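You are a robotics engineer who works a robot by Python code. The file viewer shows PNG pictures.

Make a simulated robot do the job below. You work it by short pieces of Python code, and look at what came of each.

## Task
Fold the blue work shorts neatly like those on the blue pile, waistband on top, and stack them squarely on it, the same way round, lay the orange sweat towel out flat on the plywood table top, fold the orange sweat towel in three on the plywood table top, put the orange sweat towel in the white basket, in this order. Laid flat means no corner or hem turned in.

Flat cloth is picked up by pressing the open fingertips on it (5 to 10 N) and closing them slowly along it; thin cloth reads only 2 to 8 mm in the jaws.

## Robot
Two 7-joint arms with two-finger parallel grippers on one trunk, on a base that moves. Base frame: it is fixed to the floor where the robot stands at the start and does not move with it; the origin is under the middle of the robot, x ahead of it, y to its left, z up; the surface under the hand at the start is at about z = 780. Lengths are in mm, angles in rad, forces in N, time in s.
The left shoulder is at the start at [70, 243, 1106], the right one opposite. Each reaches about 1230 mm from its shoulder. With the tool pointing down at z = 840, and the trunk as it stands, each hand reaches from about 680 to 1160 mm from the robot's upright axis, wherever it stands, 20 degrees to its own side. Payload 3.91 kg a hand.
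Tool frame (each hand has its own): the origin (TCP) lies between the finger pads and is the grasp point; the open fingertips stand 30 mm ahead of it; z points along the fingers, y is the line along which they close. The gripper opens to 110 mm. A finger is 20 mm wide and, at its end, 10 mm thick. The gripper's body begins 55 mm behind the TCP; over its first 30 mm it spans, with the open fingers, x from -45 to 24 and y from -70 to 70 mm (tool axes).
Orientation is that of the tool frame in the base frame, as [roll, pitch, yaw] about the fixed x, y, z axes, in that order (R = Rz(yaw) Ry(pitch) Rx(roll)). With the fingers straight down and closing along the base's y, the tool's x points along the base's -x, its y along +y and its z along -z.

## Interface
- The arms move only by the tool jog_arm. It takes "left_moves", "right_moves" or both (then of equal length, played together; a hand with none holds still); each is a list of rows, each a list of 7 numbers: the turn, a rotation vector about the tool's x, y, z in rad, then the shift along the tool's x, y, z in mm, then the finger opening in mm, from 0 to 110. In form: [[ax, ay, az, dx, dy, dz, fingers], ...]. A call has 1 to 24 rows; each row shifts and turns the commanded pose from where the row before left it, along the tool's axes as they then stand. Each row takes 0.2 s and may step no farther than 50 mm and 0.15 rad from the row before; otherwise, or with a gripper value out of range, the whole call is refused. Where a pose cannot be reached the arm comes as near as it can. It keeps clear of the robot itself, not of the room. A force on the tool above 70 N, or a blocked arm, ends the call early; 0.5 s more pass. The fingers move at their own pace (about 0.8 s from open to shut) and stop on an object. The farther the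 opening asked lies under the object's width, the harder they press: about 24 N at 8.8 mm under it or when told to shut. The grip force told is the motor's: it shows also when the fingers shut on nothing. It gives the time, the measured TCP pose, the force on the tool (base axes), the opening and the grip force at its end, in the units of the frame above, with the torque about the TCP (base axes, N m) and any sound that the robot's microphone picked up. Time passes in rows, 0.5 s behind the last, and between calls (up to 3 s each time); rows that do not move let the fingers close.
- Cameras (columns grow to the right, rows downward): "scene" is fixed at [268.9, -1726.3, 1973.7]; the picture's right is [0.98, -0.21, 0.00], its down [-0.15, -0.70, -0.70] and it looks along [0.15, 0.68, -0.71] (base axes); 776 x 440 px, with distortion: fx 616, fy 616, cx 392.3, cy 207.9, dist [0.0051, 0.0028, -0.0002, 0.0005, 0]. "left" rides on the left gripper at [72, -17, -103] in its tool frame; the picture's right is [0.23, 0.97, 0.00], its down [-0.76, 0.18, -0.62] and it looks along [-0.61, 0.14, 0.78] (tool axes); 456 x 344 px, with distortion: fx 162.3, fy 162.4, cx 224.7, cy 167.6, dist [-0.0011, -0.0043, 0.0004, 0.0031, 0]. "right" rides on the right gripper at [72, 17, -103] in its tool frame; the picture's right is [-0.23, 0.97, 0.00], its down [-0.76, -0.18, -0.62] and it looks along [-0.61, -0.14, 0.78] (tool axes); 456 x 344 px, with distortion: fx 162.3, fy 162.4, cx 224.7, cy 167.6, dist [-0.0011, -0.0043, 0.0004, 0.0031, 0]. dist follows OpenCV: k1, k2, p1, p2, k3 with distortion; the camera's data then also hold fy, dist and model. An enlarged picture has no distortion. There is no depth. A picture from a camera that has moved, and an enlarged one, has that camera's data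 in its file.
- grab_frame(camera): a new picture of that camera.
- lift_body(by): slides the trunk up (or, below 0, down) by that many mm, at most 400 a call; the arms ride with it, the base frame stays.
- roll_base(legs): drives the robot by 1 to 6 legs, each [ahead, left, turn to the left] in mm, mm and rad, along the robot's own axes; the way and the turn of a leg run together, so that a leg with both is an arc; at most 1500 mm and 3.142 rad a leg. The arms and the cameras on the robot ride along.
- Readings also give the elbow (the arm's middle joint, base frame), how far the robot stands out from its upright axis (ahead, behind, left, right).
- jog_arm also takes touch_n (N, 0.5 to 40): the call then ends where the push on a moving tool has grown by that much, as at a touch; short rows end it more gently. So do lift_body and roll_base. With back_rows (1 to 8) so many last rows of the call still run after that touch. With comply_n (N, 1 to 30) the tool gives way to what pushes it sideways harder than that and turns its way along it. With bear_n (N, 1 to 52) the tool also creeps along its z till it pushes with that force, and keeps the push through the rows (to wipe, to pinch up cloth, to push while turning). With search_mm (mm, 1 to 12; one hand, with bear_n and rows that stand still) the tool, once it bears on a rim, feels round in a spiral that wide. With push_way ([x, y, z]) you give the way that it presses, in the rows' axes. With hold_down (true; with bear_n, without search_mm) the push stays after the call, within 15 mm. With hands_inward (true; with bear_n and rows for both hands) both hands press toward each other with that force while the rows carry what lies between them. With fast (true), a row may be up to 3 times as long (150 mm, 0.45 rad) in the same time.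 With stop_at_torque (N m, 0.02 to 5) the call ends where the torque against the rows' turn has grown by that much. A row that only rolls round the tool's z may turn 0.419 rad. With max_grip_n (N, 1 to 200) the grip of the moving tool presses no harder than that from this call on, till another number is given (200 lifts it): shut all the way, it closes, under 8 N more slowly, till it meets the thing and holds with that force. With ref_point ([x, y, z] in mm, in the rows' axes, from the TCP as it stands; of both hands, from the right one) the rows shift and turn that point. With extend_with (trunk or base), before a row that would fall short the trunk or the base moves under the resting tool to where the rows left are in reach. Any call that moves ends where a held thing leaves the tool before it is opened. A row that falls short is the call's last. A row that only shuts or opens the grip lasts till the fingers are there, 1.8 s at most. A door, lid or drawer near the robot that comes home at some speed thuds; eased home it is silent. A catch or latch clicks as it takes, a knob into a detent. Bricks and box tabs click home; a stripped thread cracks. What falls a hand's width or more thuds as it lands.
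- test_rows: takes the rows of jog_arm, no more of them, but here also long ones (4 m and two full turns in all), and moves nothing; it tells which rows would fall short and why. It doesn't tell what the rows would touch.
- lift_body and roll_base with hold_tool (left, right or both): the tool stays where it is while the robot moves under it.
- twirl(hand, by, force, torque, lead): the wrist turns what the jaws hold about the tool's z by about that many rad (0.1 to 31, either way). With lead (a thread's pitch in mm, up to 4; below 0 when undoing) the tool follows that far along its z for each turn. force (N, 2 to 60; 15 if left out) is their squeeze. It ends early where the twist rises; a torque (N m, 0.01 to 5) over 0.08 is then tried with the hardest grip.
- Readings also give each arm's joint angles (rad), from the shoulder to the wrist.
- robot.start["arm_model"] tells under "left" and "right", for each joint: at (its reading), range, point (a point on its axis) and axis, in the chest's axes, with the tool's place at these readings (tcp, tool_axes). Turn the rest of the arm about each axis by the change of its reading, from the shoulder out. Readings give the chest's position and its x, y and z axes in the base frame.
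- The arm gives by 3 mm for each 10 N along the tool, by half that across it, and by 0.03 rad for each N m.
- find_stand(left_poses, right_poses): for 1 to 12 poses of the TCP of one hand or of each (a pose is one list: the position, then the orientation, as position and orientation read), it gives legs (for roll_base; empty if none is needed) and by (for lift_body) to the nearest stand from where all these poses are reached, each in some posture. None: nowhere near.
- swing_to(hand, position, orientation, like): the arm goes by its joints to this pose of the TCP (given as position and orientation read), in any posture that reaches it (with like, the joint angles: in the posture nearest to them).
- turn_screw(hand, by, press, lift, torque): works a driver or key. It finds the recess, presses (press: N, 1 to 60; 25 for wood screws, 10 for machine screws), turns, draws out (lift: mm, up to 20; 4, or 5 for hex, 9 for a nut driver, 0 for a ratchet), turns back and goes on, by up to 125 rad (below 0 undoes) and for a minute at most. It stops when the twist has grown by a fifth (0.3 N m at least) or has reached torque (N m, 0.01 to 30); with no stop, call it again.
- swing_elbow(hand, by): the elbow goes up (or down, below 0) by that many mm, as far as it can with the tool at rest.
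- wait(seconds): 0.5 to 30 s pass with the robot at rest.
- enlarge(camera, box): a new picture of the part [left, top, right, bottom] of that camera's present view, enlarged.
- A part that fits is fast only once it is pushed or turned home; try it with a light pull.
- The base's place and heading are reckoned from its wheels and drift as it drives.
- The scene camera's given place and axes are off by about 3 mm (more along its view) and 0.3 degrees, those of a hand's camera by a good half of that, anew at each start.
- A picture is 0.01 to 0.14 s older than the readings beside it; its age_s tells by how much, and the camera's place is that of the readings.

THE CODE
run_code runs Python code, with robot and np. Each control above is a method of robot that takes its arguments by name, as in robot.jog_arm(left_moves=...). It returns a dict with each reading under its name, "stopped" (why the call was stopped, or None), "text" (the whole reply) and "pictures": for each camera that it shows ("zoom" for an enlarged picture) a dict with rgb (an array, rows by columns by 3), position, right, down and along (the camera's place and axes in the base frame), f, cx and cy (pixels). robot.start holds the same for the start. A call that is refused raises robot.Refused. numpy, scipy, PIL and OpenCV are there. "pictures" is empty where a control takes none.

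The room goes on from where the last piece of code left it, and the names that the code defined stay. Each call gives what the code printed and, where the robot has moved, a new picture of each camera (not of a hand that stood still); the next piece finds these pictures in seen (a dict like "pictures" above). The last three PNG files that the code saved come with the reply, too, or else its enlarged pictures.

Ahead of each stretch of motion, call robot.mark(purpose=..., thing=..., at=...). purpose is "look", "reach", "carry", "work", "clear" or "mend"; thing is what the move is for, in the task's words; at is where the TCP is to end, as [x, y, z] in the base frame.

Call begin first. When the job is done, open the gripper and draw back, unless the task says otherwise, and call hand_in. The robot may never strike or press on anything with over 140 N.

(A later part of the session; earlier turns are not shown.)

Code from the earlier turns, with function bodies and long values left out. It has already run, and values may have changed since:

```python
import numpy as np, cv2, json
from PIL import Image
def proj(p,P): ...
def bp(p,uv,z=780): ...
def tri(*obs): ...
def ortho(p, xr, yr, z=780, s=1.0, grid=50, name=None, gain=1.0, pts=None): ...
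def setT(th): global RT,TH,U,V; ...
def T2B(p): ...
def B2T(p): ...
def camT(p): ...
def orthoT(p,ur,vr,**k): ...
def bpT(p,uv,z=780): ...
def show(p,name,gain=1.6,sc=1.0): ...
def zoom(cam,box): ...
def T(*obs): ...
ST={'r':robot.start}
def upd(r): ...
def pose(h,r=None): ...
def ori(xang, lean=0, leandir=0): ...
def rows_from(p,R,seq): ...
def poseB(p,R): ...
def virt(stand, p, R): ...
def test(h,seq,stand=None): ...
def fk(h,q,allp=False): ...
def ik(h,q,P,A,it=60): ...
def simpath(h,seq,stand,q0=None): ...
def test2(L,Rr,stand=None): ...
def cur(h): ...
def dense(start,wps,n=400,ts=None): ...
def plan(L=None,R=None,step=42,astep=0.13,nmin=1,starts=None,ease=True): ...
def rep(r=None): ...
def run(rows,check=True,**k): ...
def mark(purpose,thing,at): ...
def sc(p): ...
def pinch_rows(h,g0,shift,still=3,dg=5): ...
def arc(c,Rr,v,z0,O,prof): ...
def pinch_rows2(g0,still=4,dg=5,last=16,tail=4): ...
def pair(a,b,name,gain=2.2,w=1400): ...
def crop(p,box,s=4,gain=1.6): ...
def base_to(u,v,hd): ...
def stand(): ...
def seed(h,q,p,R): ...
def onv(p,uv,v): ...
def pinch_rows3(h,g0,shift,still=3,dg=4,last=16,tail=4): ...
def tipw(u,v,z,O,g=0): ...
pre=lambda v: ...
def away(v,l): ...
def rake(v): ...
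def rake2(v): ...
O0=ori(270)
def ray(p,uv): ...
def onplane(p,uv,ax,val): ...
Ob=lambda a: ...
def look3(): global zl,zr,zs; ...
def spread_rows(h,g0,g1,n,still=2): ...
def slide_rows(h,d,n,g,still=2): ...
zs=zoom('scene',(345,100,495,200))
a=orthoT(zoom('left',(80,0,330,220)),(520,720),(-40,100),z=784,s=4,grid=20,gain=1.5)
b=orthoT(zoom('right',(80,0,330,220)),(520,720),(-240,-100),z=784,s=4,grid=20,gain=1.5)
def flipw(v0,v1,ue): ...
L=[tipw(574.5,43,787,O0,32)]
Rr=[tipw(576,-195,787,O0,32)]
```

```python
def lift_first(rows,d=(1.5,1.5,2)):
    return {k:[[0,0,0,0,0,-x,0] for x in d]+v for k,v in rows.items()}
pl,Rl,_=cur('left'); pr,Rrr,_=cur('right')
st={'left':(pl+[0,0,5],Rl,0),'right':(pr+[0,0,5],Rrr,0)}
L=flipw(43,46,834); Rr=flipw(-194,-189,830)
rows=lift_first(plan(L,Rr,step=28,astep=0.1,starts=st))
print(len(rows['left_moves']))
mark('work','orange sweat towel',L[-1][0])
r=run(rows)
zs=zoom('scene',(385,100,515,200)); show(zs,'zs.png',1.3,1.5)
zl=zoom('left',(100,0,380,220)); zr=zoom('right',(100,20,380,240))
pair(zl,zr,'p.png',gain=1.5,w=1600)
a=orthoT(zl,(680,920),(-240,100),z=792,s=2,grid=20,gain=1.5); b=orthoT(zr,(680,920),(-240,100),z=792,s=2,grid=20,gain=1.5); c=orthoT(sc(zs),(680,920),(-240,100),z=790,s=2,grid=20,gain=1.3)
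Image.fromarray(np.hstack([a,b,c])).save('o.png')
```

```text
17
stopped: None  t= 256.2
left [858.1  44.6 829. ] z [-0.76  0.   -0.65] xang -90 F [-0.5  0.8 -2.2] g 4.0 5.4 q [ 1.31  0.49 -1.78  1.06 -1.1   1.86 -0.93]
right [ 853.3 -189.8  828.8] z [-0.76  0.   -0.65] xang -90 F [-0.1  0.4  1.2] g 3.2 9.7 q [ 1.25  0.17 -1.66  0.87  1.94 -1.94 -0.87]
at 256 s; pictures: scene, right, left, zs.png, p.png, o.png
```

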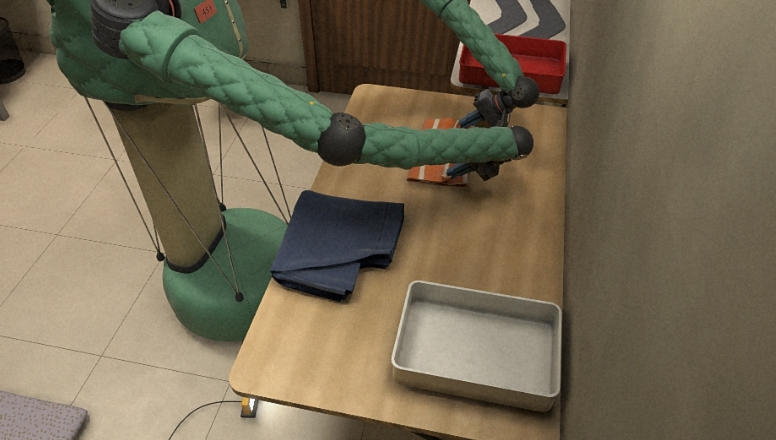

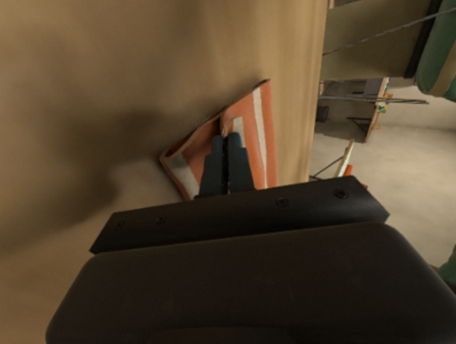

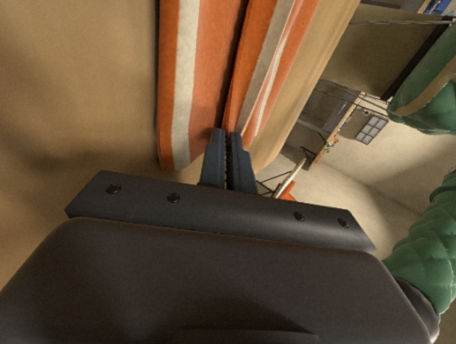

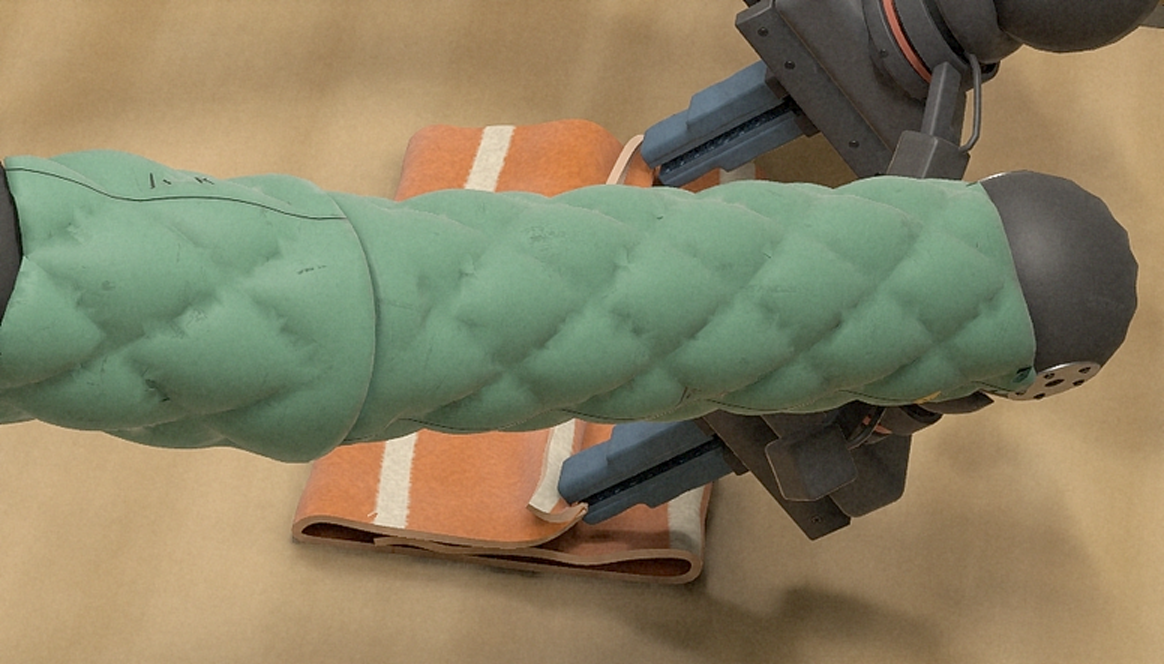

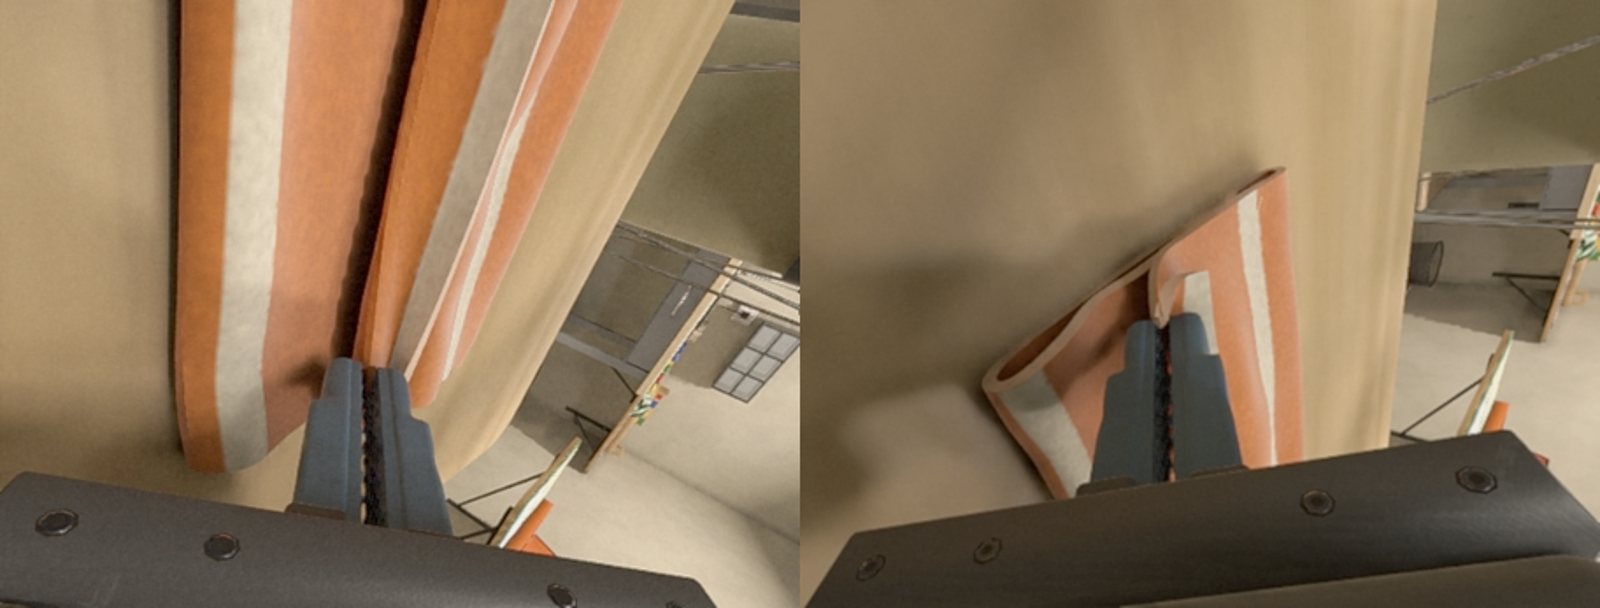

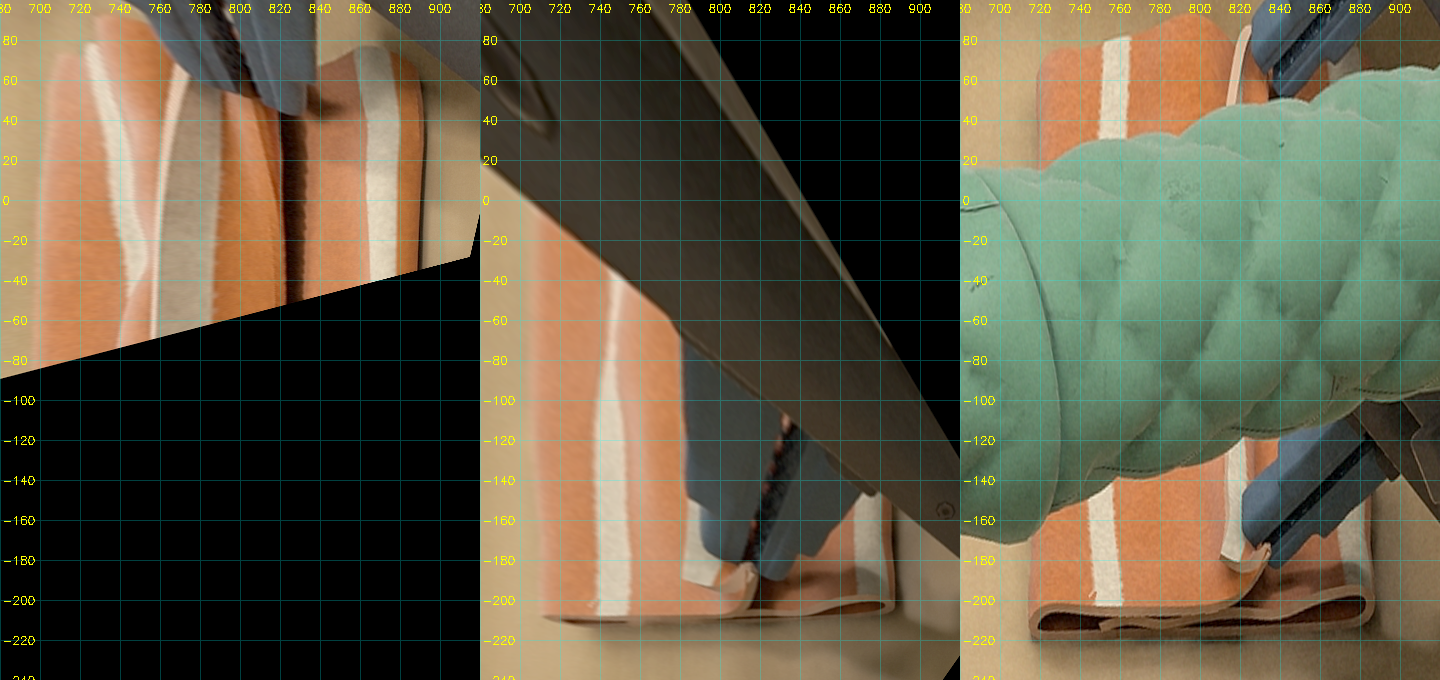

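```python
n=np.array([-np.cos(np.radians(50)),0,np.sin(np.radians(50))])
def rel(u,v,z):
    out=[tipw(u-5,v,z,Ob(50),0),tipw(u,v,z,Ob(50),0)]
    for g in (16,30,44,48):
        p,O,_=tipw(u,v,z,Ob(50)); out.append((p+n*(g-4)/2,O,g))
    return out
L=rel(846,45,812); Rr=rel(839,-189.5,811)
mark('work','orange sweat towel',L[-1][0])
r=run({'left_moves':rows_from(*pose('left'),L),'right_moves':rows_from(*pose('right'),Rr)})
zs=zoom('scene',(385,100,515,200)); show(zs,'zs.png',1.3,1.5)
zl=zoom('left',(100,0,380,220)); zr=zoom('right',(100,20,380,240))
pair(zl,zr,'p.png',gain=1.5,w=1600)
```

```text
stopped: None  t= 258.9
left [854.6  45.5 848.7] z [-0.76 -0.   -0.64] xang -90 F [-0.4  1.2 -2.4] g 48.4 0.0 q [ 1.33  0.51 -1.78  1.1  -1.09  1.87 -0.9 ]
right [ 848.7 -189.3  846.8] z [-0.77 -0.   -0.64] xang -90 F [0.1 0.1 1.3] g 47.9 0.1 q [ 1.29  0.18 -1.72  0.92  2.02 -1.92 -0.85]
at 259 s; pictures: scene, right, left, zs.png, p.png
```

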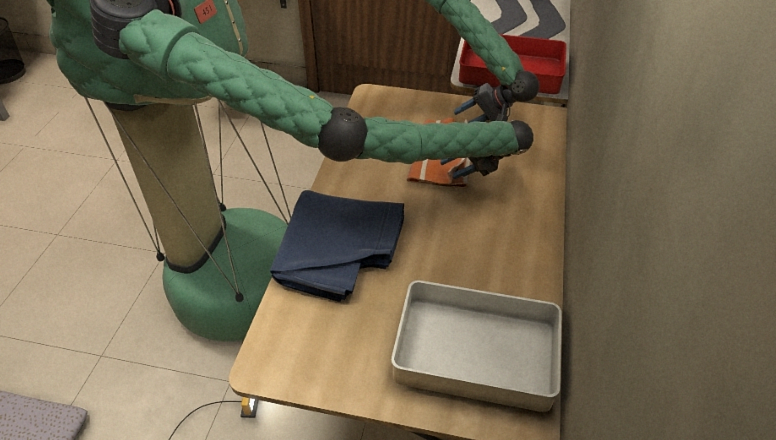

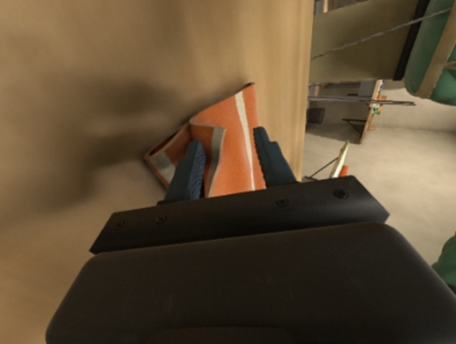

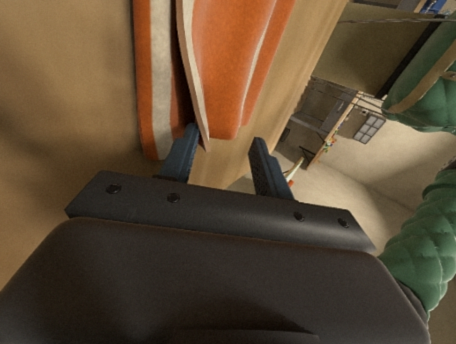

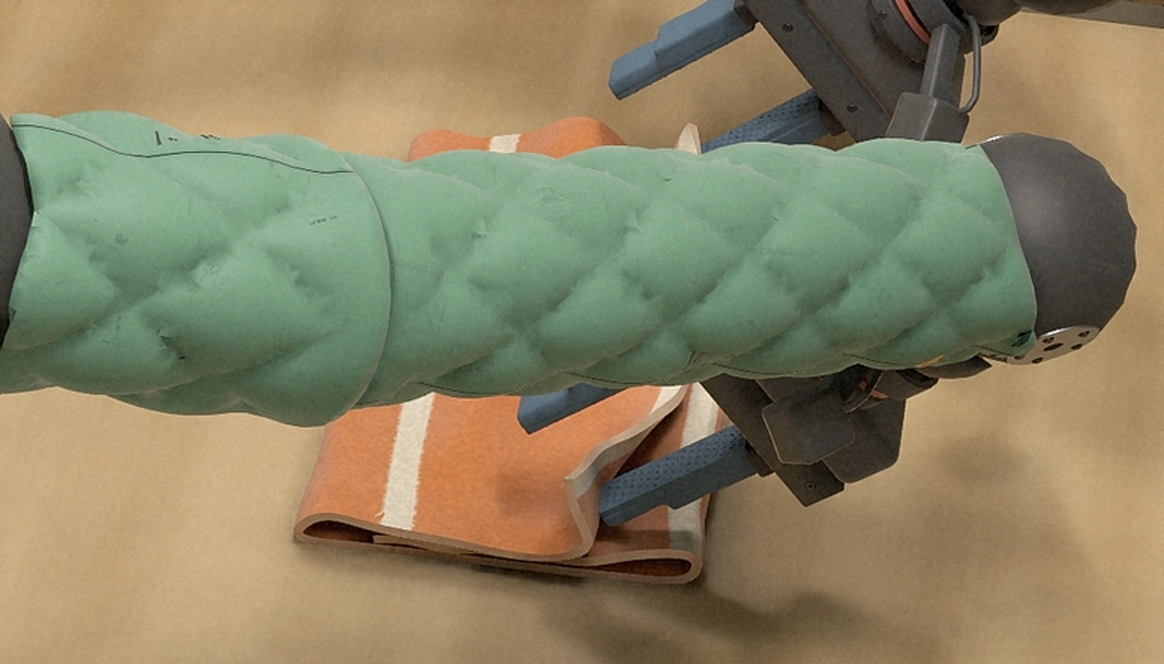

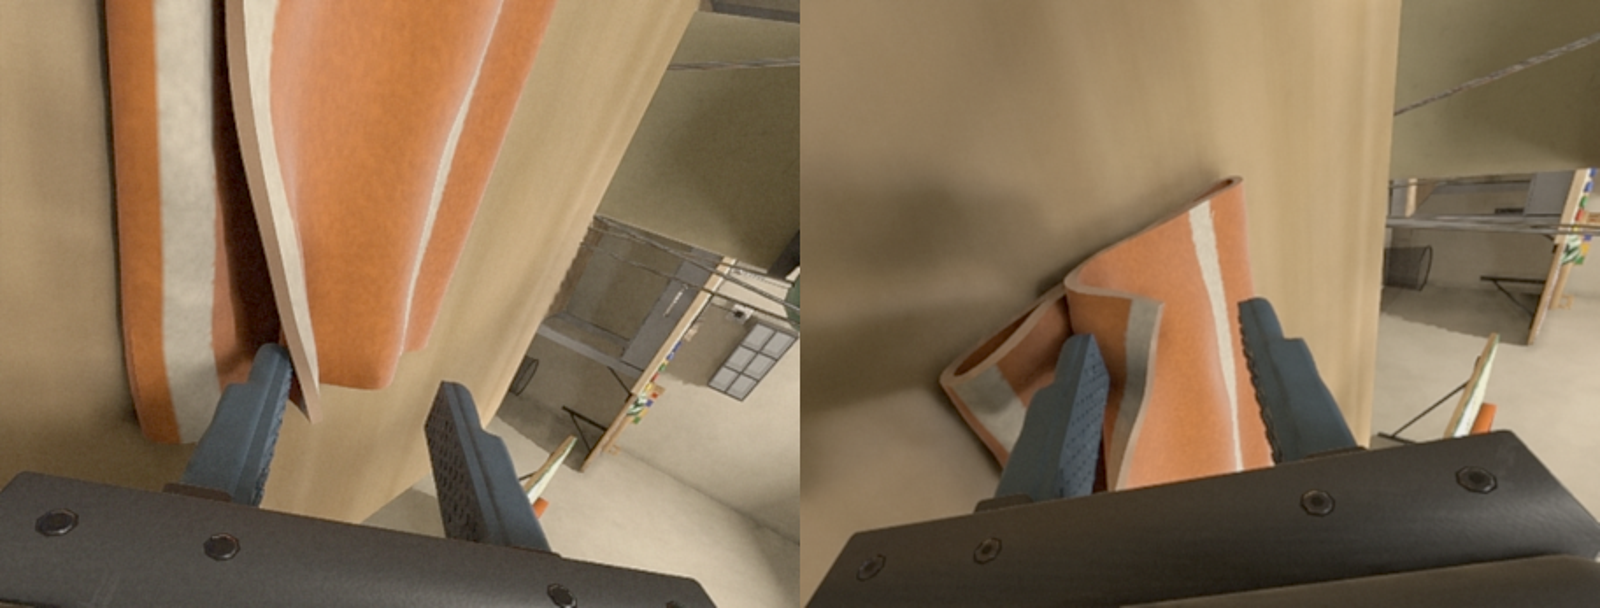

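```python
L=[tipw(864,45,829,Ob(46),48),tipw(898,42,842,Ob(33),52),tipw(895,34,880,Ob(14),62),tipw(862,26,905,O0,72)]
Rr=[tipw(860,-189,828,Ob(46),48),tipw(896,-186,842,Ob(33),52),tipw(895,-176,880,Ob(14),62),tipw(862,-166,905,O0,72)]
mark('clear','orange sweat towel',L[-1][0])
r=run(plan(L,Rr,step=24,astep=0.11))
zs=zoom('scene',(385,100,515,200)); show(zs,'zs.png',1.3,1.5)
zl=zoom('left',(100,0,380,220)); zr=zoom('right',(100,20,380,240))
pair(zl,zr,'p.png',gain=1.5,w=1600)
a=orthoT(zl,(680,920),(-240,100),z=795,s=2,grid=20,gain=1.5); b=orthoT(zr,(680,920),(-240,100),z=795,s=2,grid=20,gain=1.5); c=orthoT(sc(zs),(680,920),(-240,100),z=790,s=2,grid=20,gain=1.3)
Image.fromarray(np.hstack([a,b,c])).save('o.png')
```

```text
stopped: None  t= 262.1
left [861.2  26.5 935.6] z [-0. -0. -1.] xang -90 F [ 0.1  0.3 -0.2] g 70.4 0.0 q [ 1.52  0.74 -1.8   1.68 -1.64  1.3  -0.56]
right [ 860.4 -166.2  935.6] z [-0. -0. -1.] xang -90 F [-0.3  0.2  0.5] g 72.9 0.1 q [ 1.51  0.39 -1.78  1.53  1.51 -1.33 -0.48]
at 262 s; pictures: scene, right, left, zs.png, p.png, o.png
```

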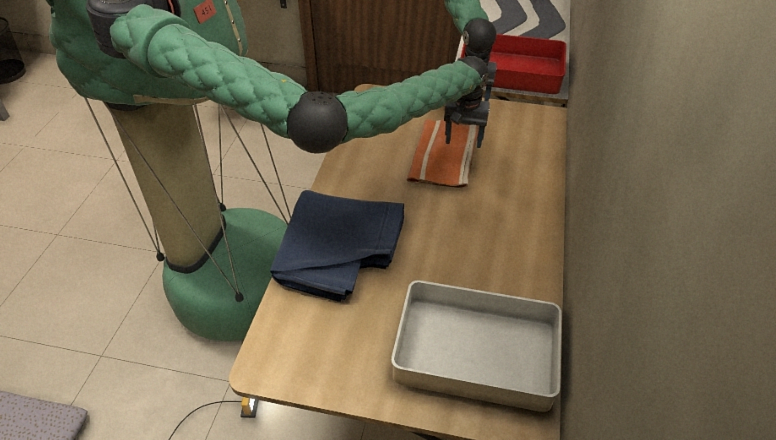

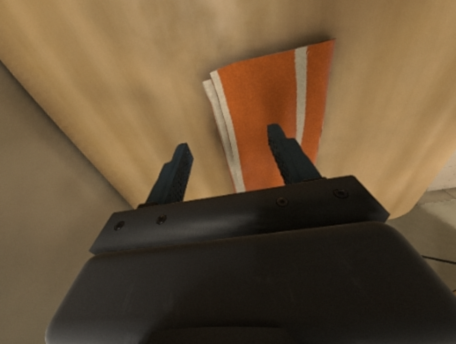

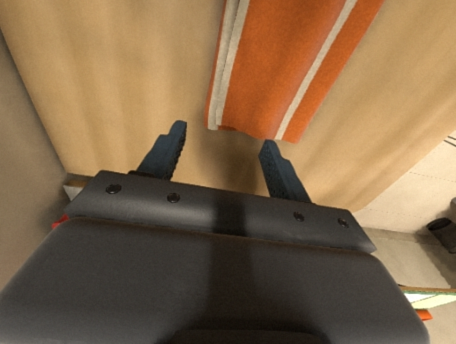

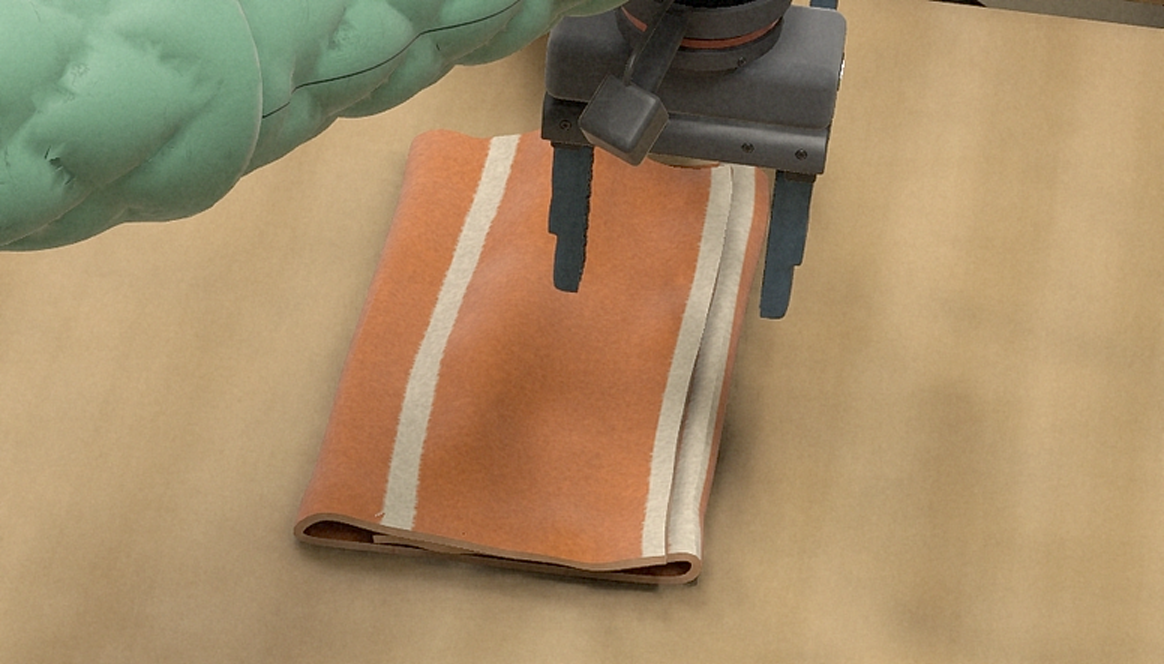

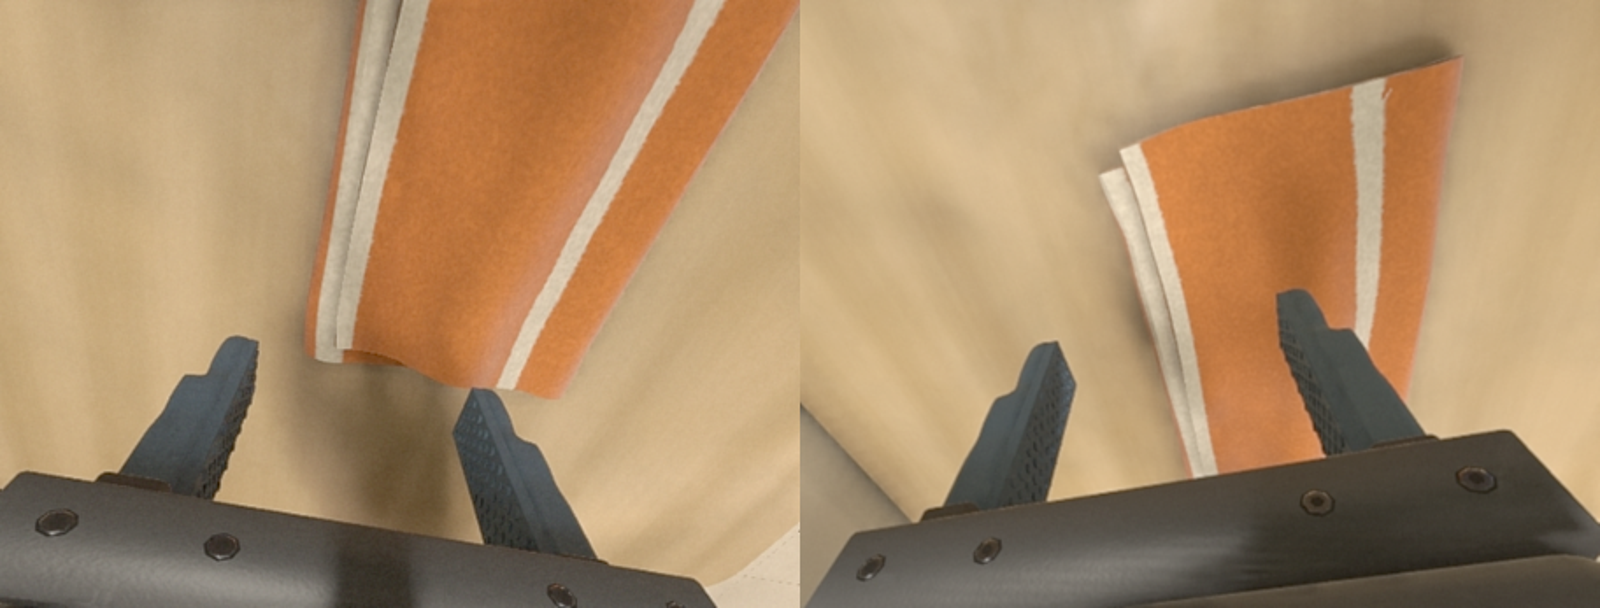

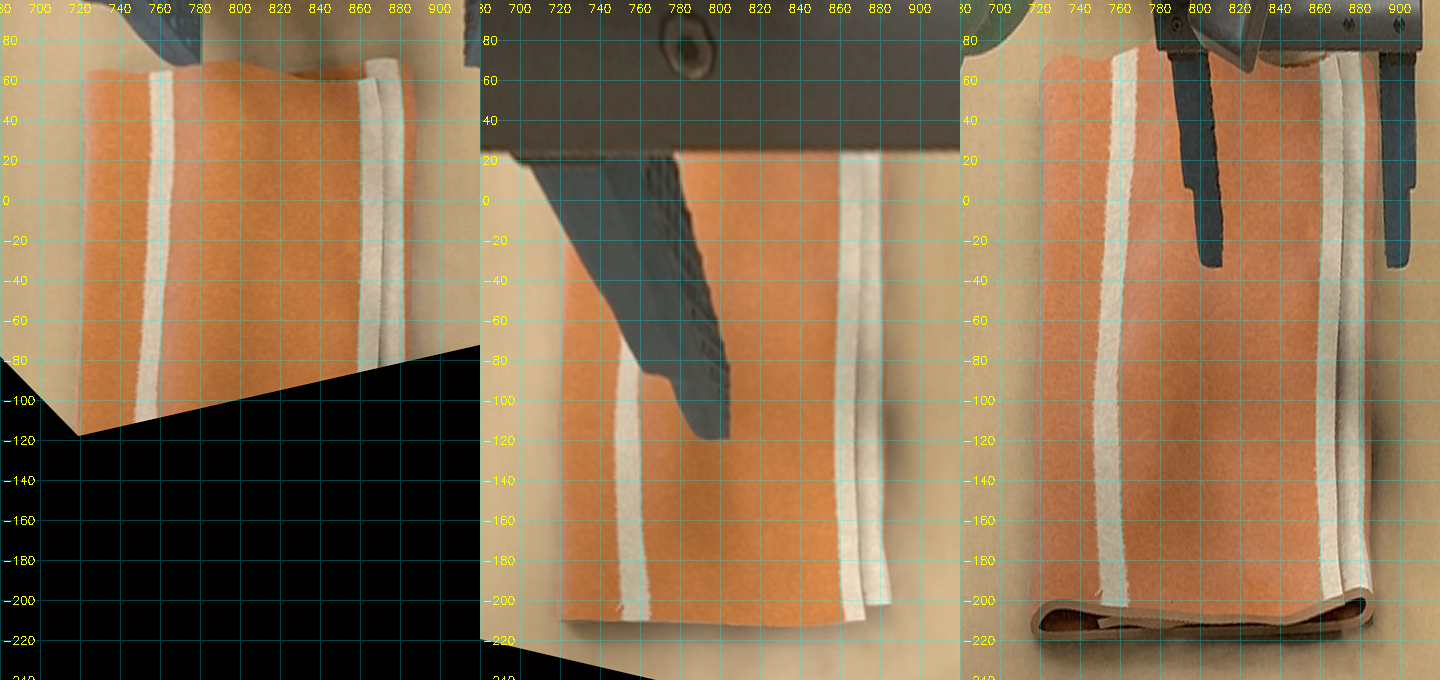

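```python
upd(robot.wait(seconds=1.0))
L=[tipw(834,19,850,O0,66),tipw(828,18,797,O0,64)]; Rr=[tipw(833,-163,850,O0,66),tipw(827,-163,797,O0,64)]
mark('reach','orange sweat towel',L[-1][0])
r=run(plan(L,Rr,step=24))
zs=zoom('scene',(385,100,515,200)); show(zs,'zs.png',1.3,1.5)
pair(zoom('left',(120,40,330,220)),zoom('right',(120,40,330,220)),'p.png',gain=1.5,w=1600)
```

```text
stopped: None  t= 265.3
left [828.5  18.2 826.7] z [-0. -0. -1.] xang -90 F [ 0.4 -0.2  1.6] g 64.3 0.1 q [ 1.41  0.71 -1.86  1.67 -1.75  1.19 -0.49]
right [ 827.6 -163.   826.7] z [ 0.  0. -1.] xang -90 F [-0.1  0.1  0.6] g 65.0 0.0 q [ 1.4   0.38 -1.84  1.52  1.4  -1.22 -0.43]
at 265 s; pictures: scene, right, left, zs.png, p.png
```

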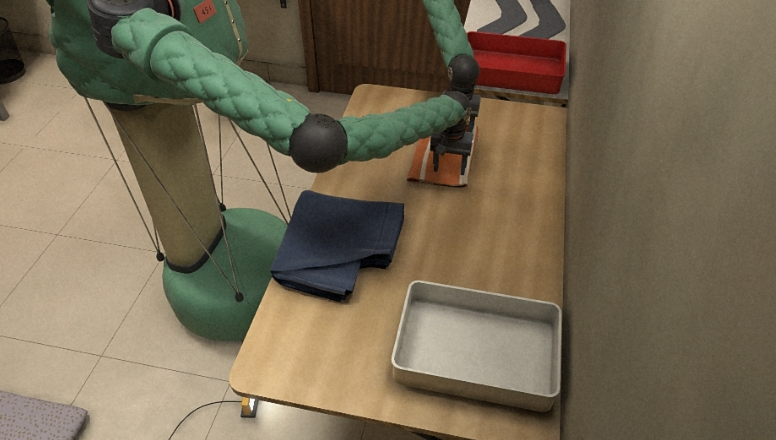

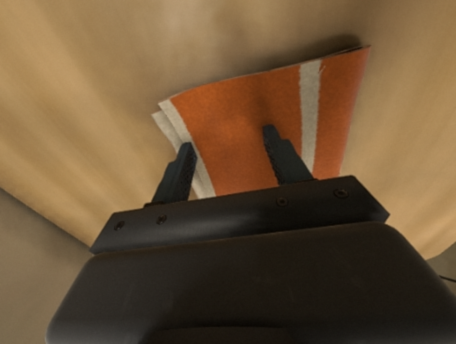

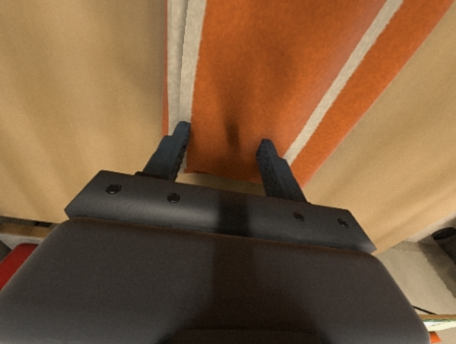

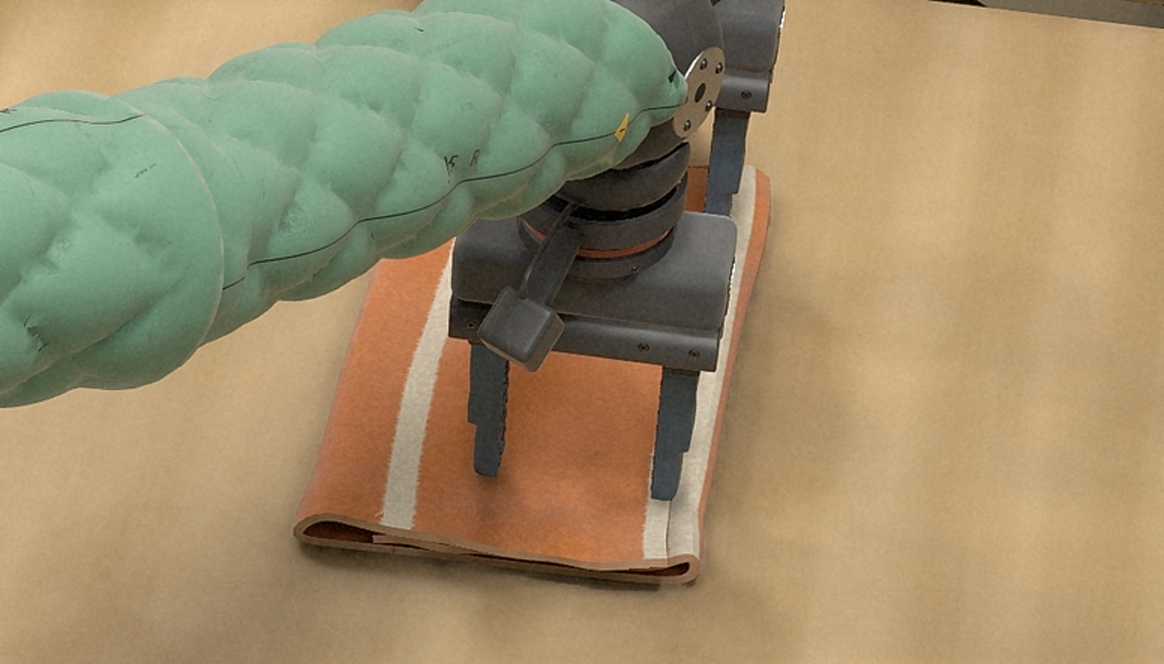

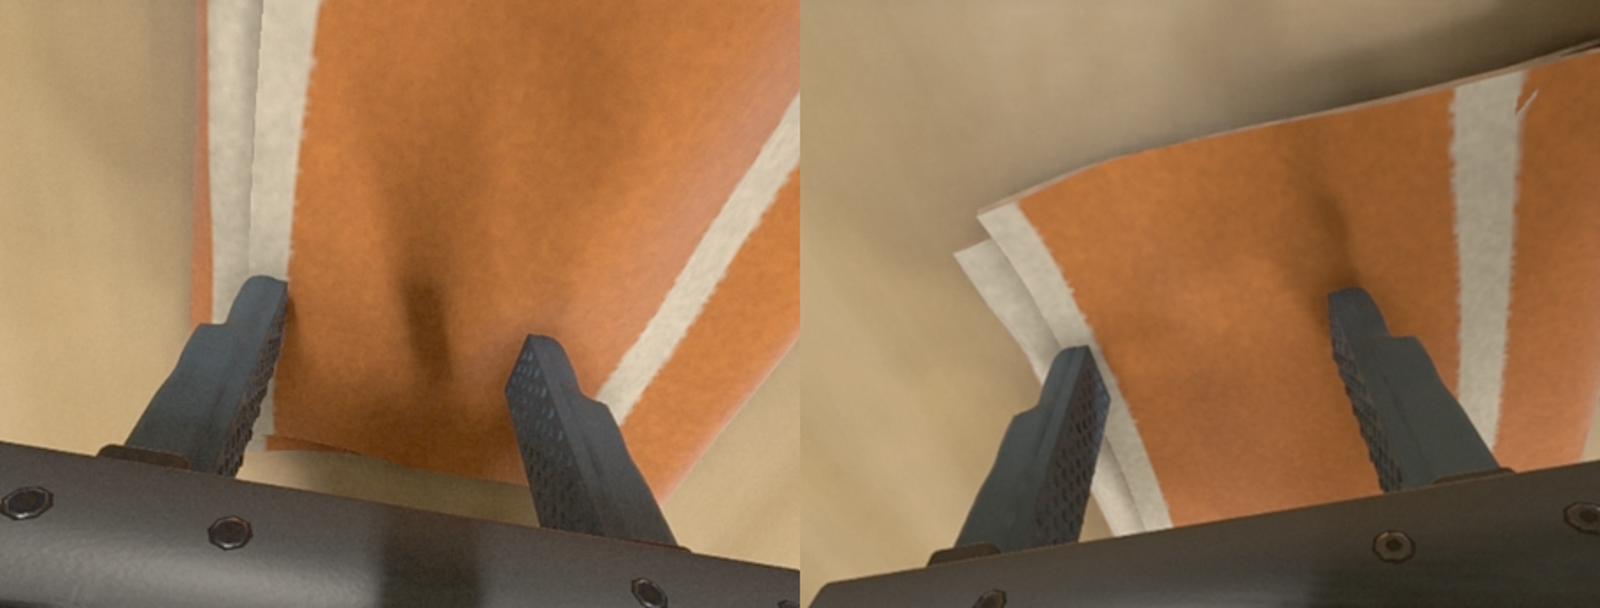

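```python
print([k for k in ST['r'] if 'torq' in k])
tk=[k for k in ST['r'] if 'torq' in k]
print({k:B2T(ST['r'][k]).round(3) for k in tk})
mark('work','orange sweat towel',L[-1][0]+[0,0,-6])
r=run({'left_moves':[[0,0,0,0,0,0,64.]]*4,'right_moves':[[0,0,0,0,0,0,64.]]*4},check=False,bear_n=9)
print({k:B2T(ST['r'][k]).round(3) for k in tk})
pair(zoom('left',(120,40,330,220)),zoom('right',(120,40,330,220)),'p.png',gain=1.5,w=1600)
```

```text
['left_wrist_torque', 'right_wrist_torque']
{'left_wrist_torque': array([-0.034,  0.029,  0.   ]), 'right_wrist_torque': array([-0.015, -0.04 ,  0.   ])}
stopped: None  t= 266.5
left [828.3  18.3 823. ] z [-0. -0. -1.] xang -90 F [ 0.9 -1.   6.1] g 64.1 0.0 q [ 1.4   0.71 -1.86  1.66 -1.75  1.18 -0.5 ]
right [ 827.9 -163.   820.1] z [ 0.01  0.   -1.  ] xang -90 F [-1.4  0.5  5.4] g 65.0 0.0 q [ 1.39  0.37 -1.84  1.52  1.4  -1.22 -0.44]
{'left_wrist_torque': array([-0.063,  0.093,  0.03 ]), 'right_wrist_torque': array([-0.007, -0.058, -0.03 ])}
at 266 s; pictures: scene, right, left, p.png
```

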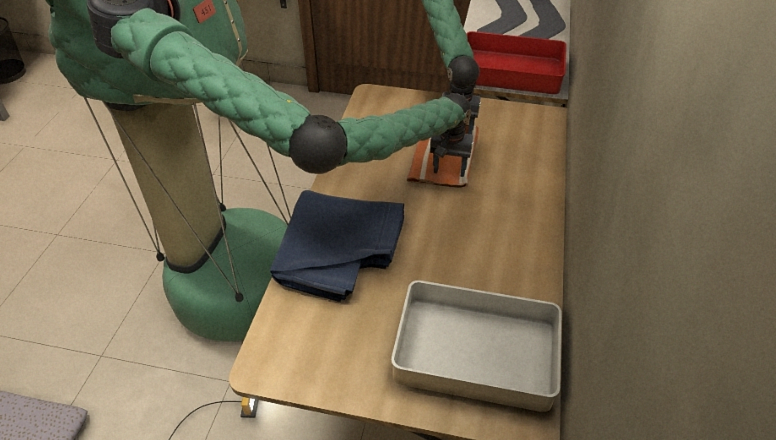

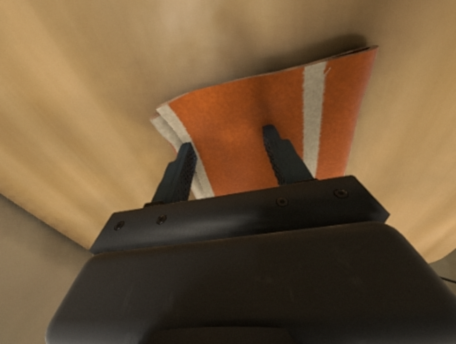

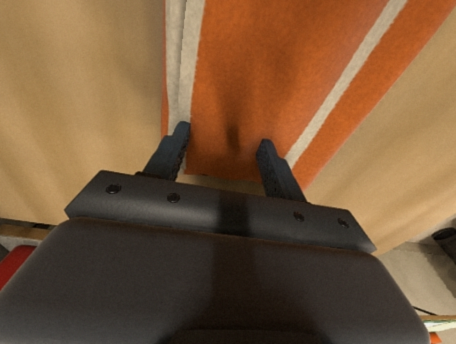

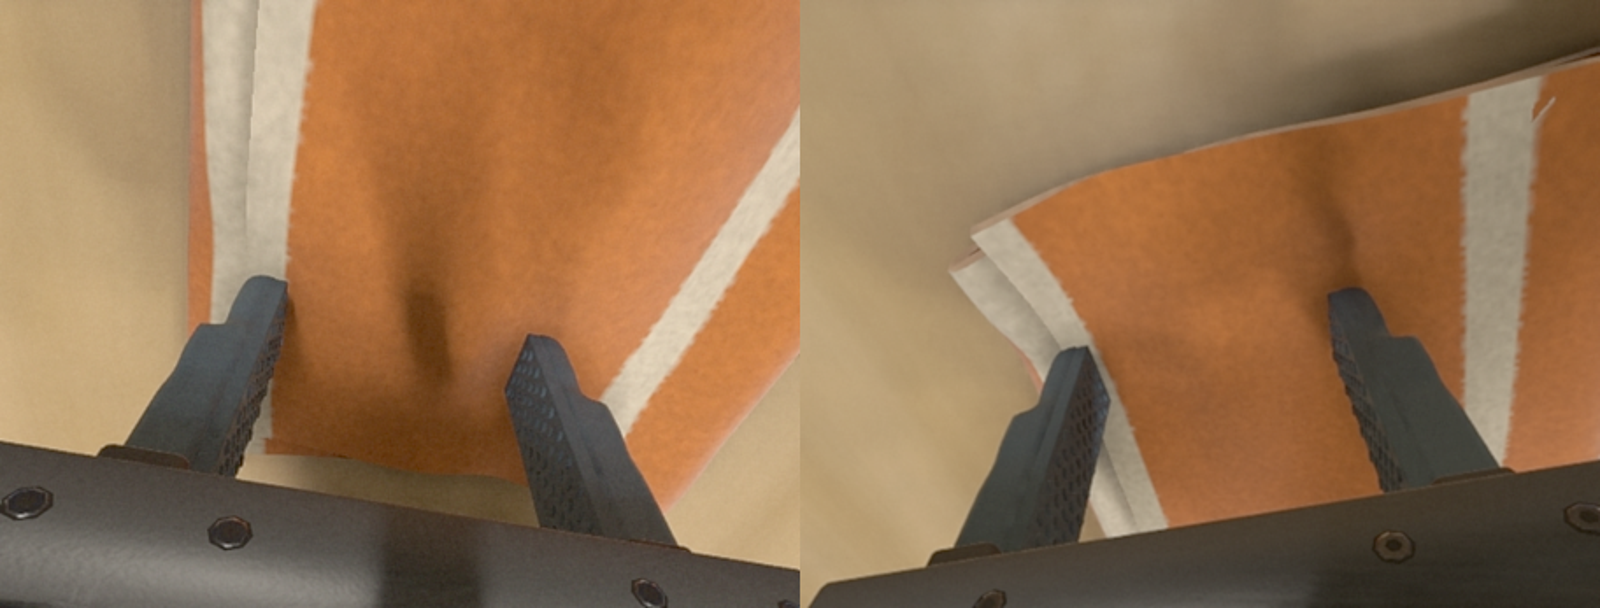

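```python
pl,Rl,_=cur('left'); pr,Rrr,_=cur('right')
a=rows_from(pl,Rl,[(pl,Ob(2.2),64)]); b=rows_from(pr,Rrr,[(pr,ori(270,0.8,0),64)])
base=pinch_rows2(64,still=4,dg=4,last=24,tail=4)
print(len(base)+1)
mark('work','orange sweat towel',pl)
r=run({'left_moves':a+base,'right_moves':b+base},check=False,bear_n=10)
print({k:B2T(ST['r'][k]).round(3) for k in tk})
zs=zoom('scene',(385,100,515,200)); show(zs,'zs.png',1.3,1.5)
pair(zoom('left',(120,40,330,220)),zoom('right',(120,40,330,220)),'p.png',gain=1.5,w=1600)
```

```text
19
stopped: None  t= 271.1
left [828.5  18.  821.8] z [-0.04  0.01 -1.  ] xang -90 F [ 1.3 -1.5  8.1] g 15.1 21.0 q [ 1.4   0.7  -1.86  1.64 -1.72  1.21 -0.52]
right [ 828.2 -162.2  818.2] z [ 0.01  0.   -1.  ] xang -90 F [-1.6  0.5 10.4] g 16.4 23.1 q [ 1.39  0.37 -1.84  1.51  1.39 -1.22 -0.43]
{'left_wrist_torque': array([-0.044,  0.024, -0.01 ]), 'right_wrist_torque': array([ 0.018,  0.008, -0.05 ])}
at 271 s; pictures: scene, right, left, zs.png, p.png
```

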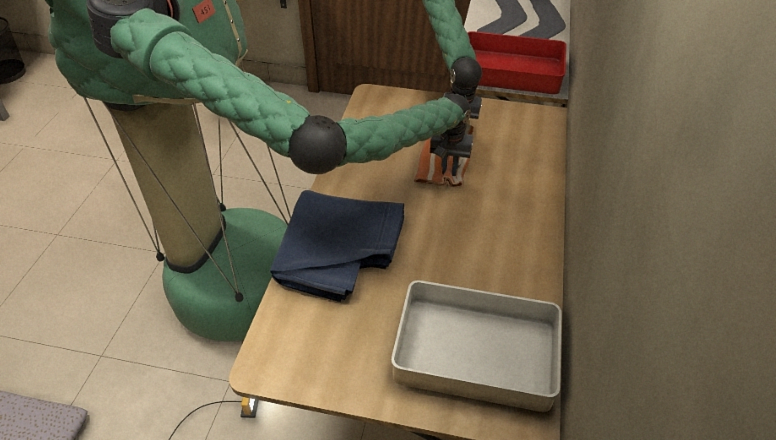

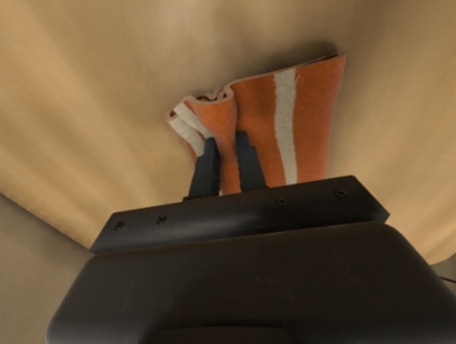

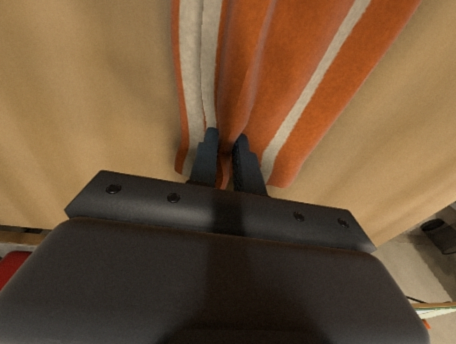

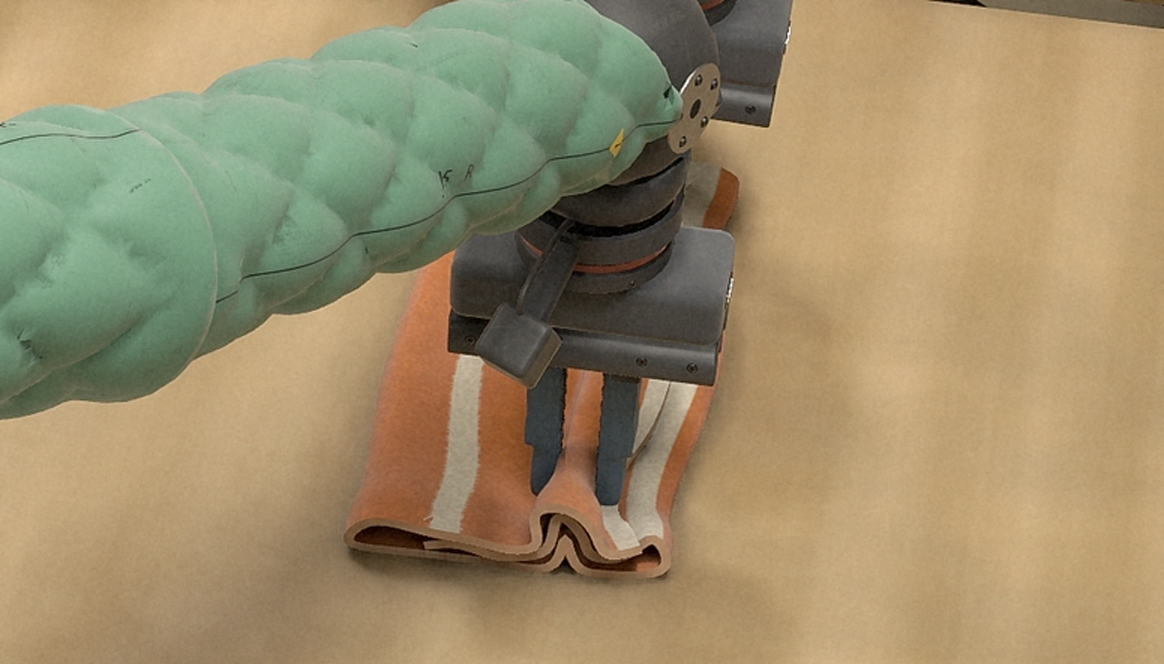

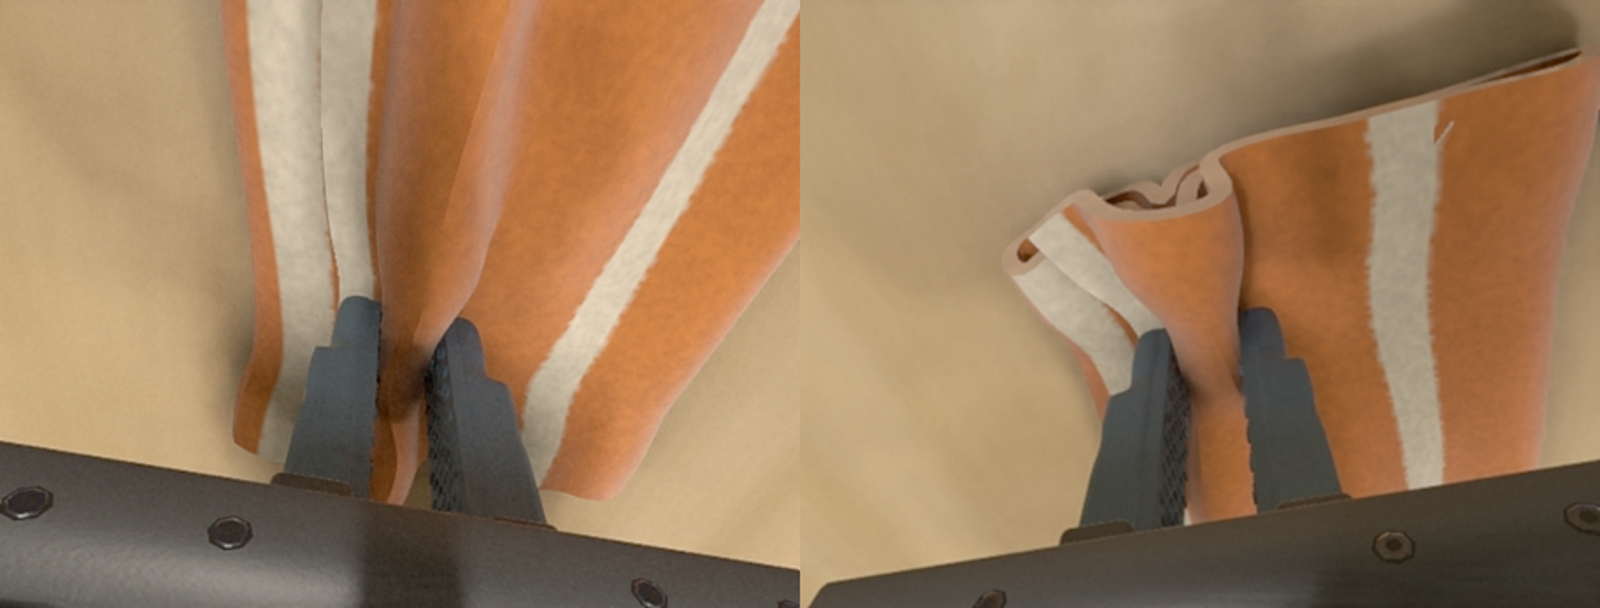

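```python
pl,Rl,_=cur('left'); pr,Rrr,_=cur('right')
st={'left':(pl+[0,0,7],Rl,0),'right':(pr+[0,0,7],Rrr,0)}
L=[((824,18,872),O0,0)]; Rr=[((824,-163,870),O0,0)]
rows=lift_first(plan(L,Rr,step=14,starts=st),d=(2,2,3))
mark('carry','orange sweat towel',L[-1][0])
r=run(rows)
zs=zoom('scene',(385,100,515,200)); show(zs,'zs.png',1.3,1.5)
pair(zoom('left',(120,40,330,220)),zoom('right',(120,40,330,220)),'p.png',gain=1.5,w=1600)
```

```text
stopped: None  t= 273.2
left [824.   17.5 867.2] z [ 0.  0. -1.] xang -90 F [-0.1 -1.3 -0.3] g 13.7 18.0 q [ 1.45  0.74 -1.84  1.72 -1.74  1.24 -0.47]
right [ 823.5 -163.5  865.2] z [ 0.  0. -1.] xang -90 F [-0.1  1.3  0.2] g 15.7 21.2 q [ 1.44  0.4  -1.82  1.57  1.43 -1.26 -0.42]
at 273 s; pictures: scene, right, left, zs.png, p.png
```

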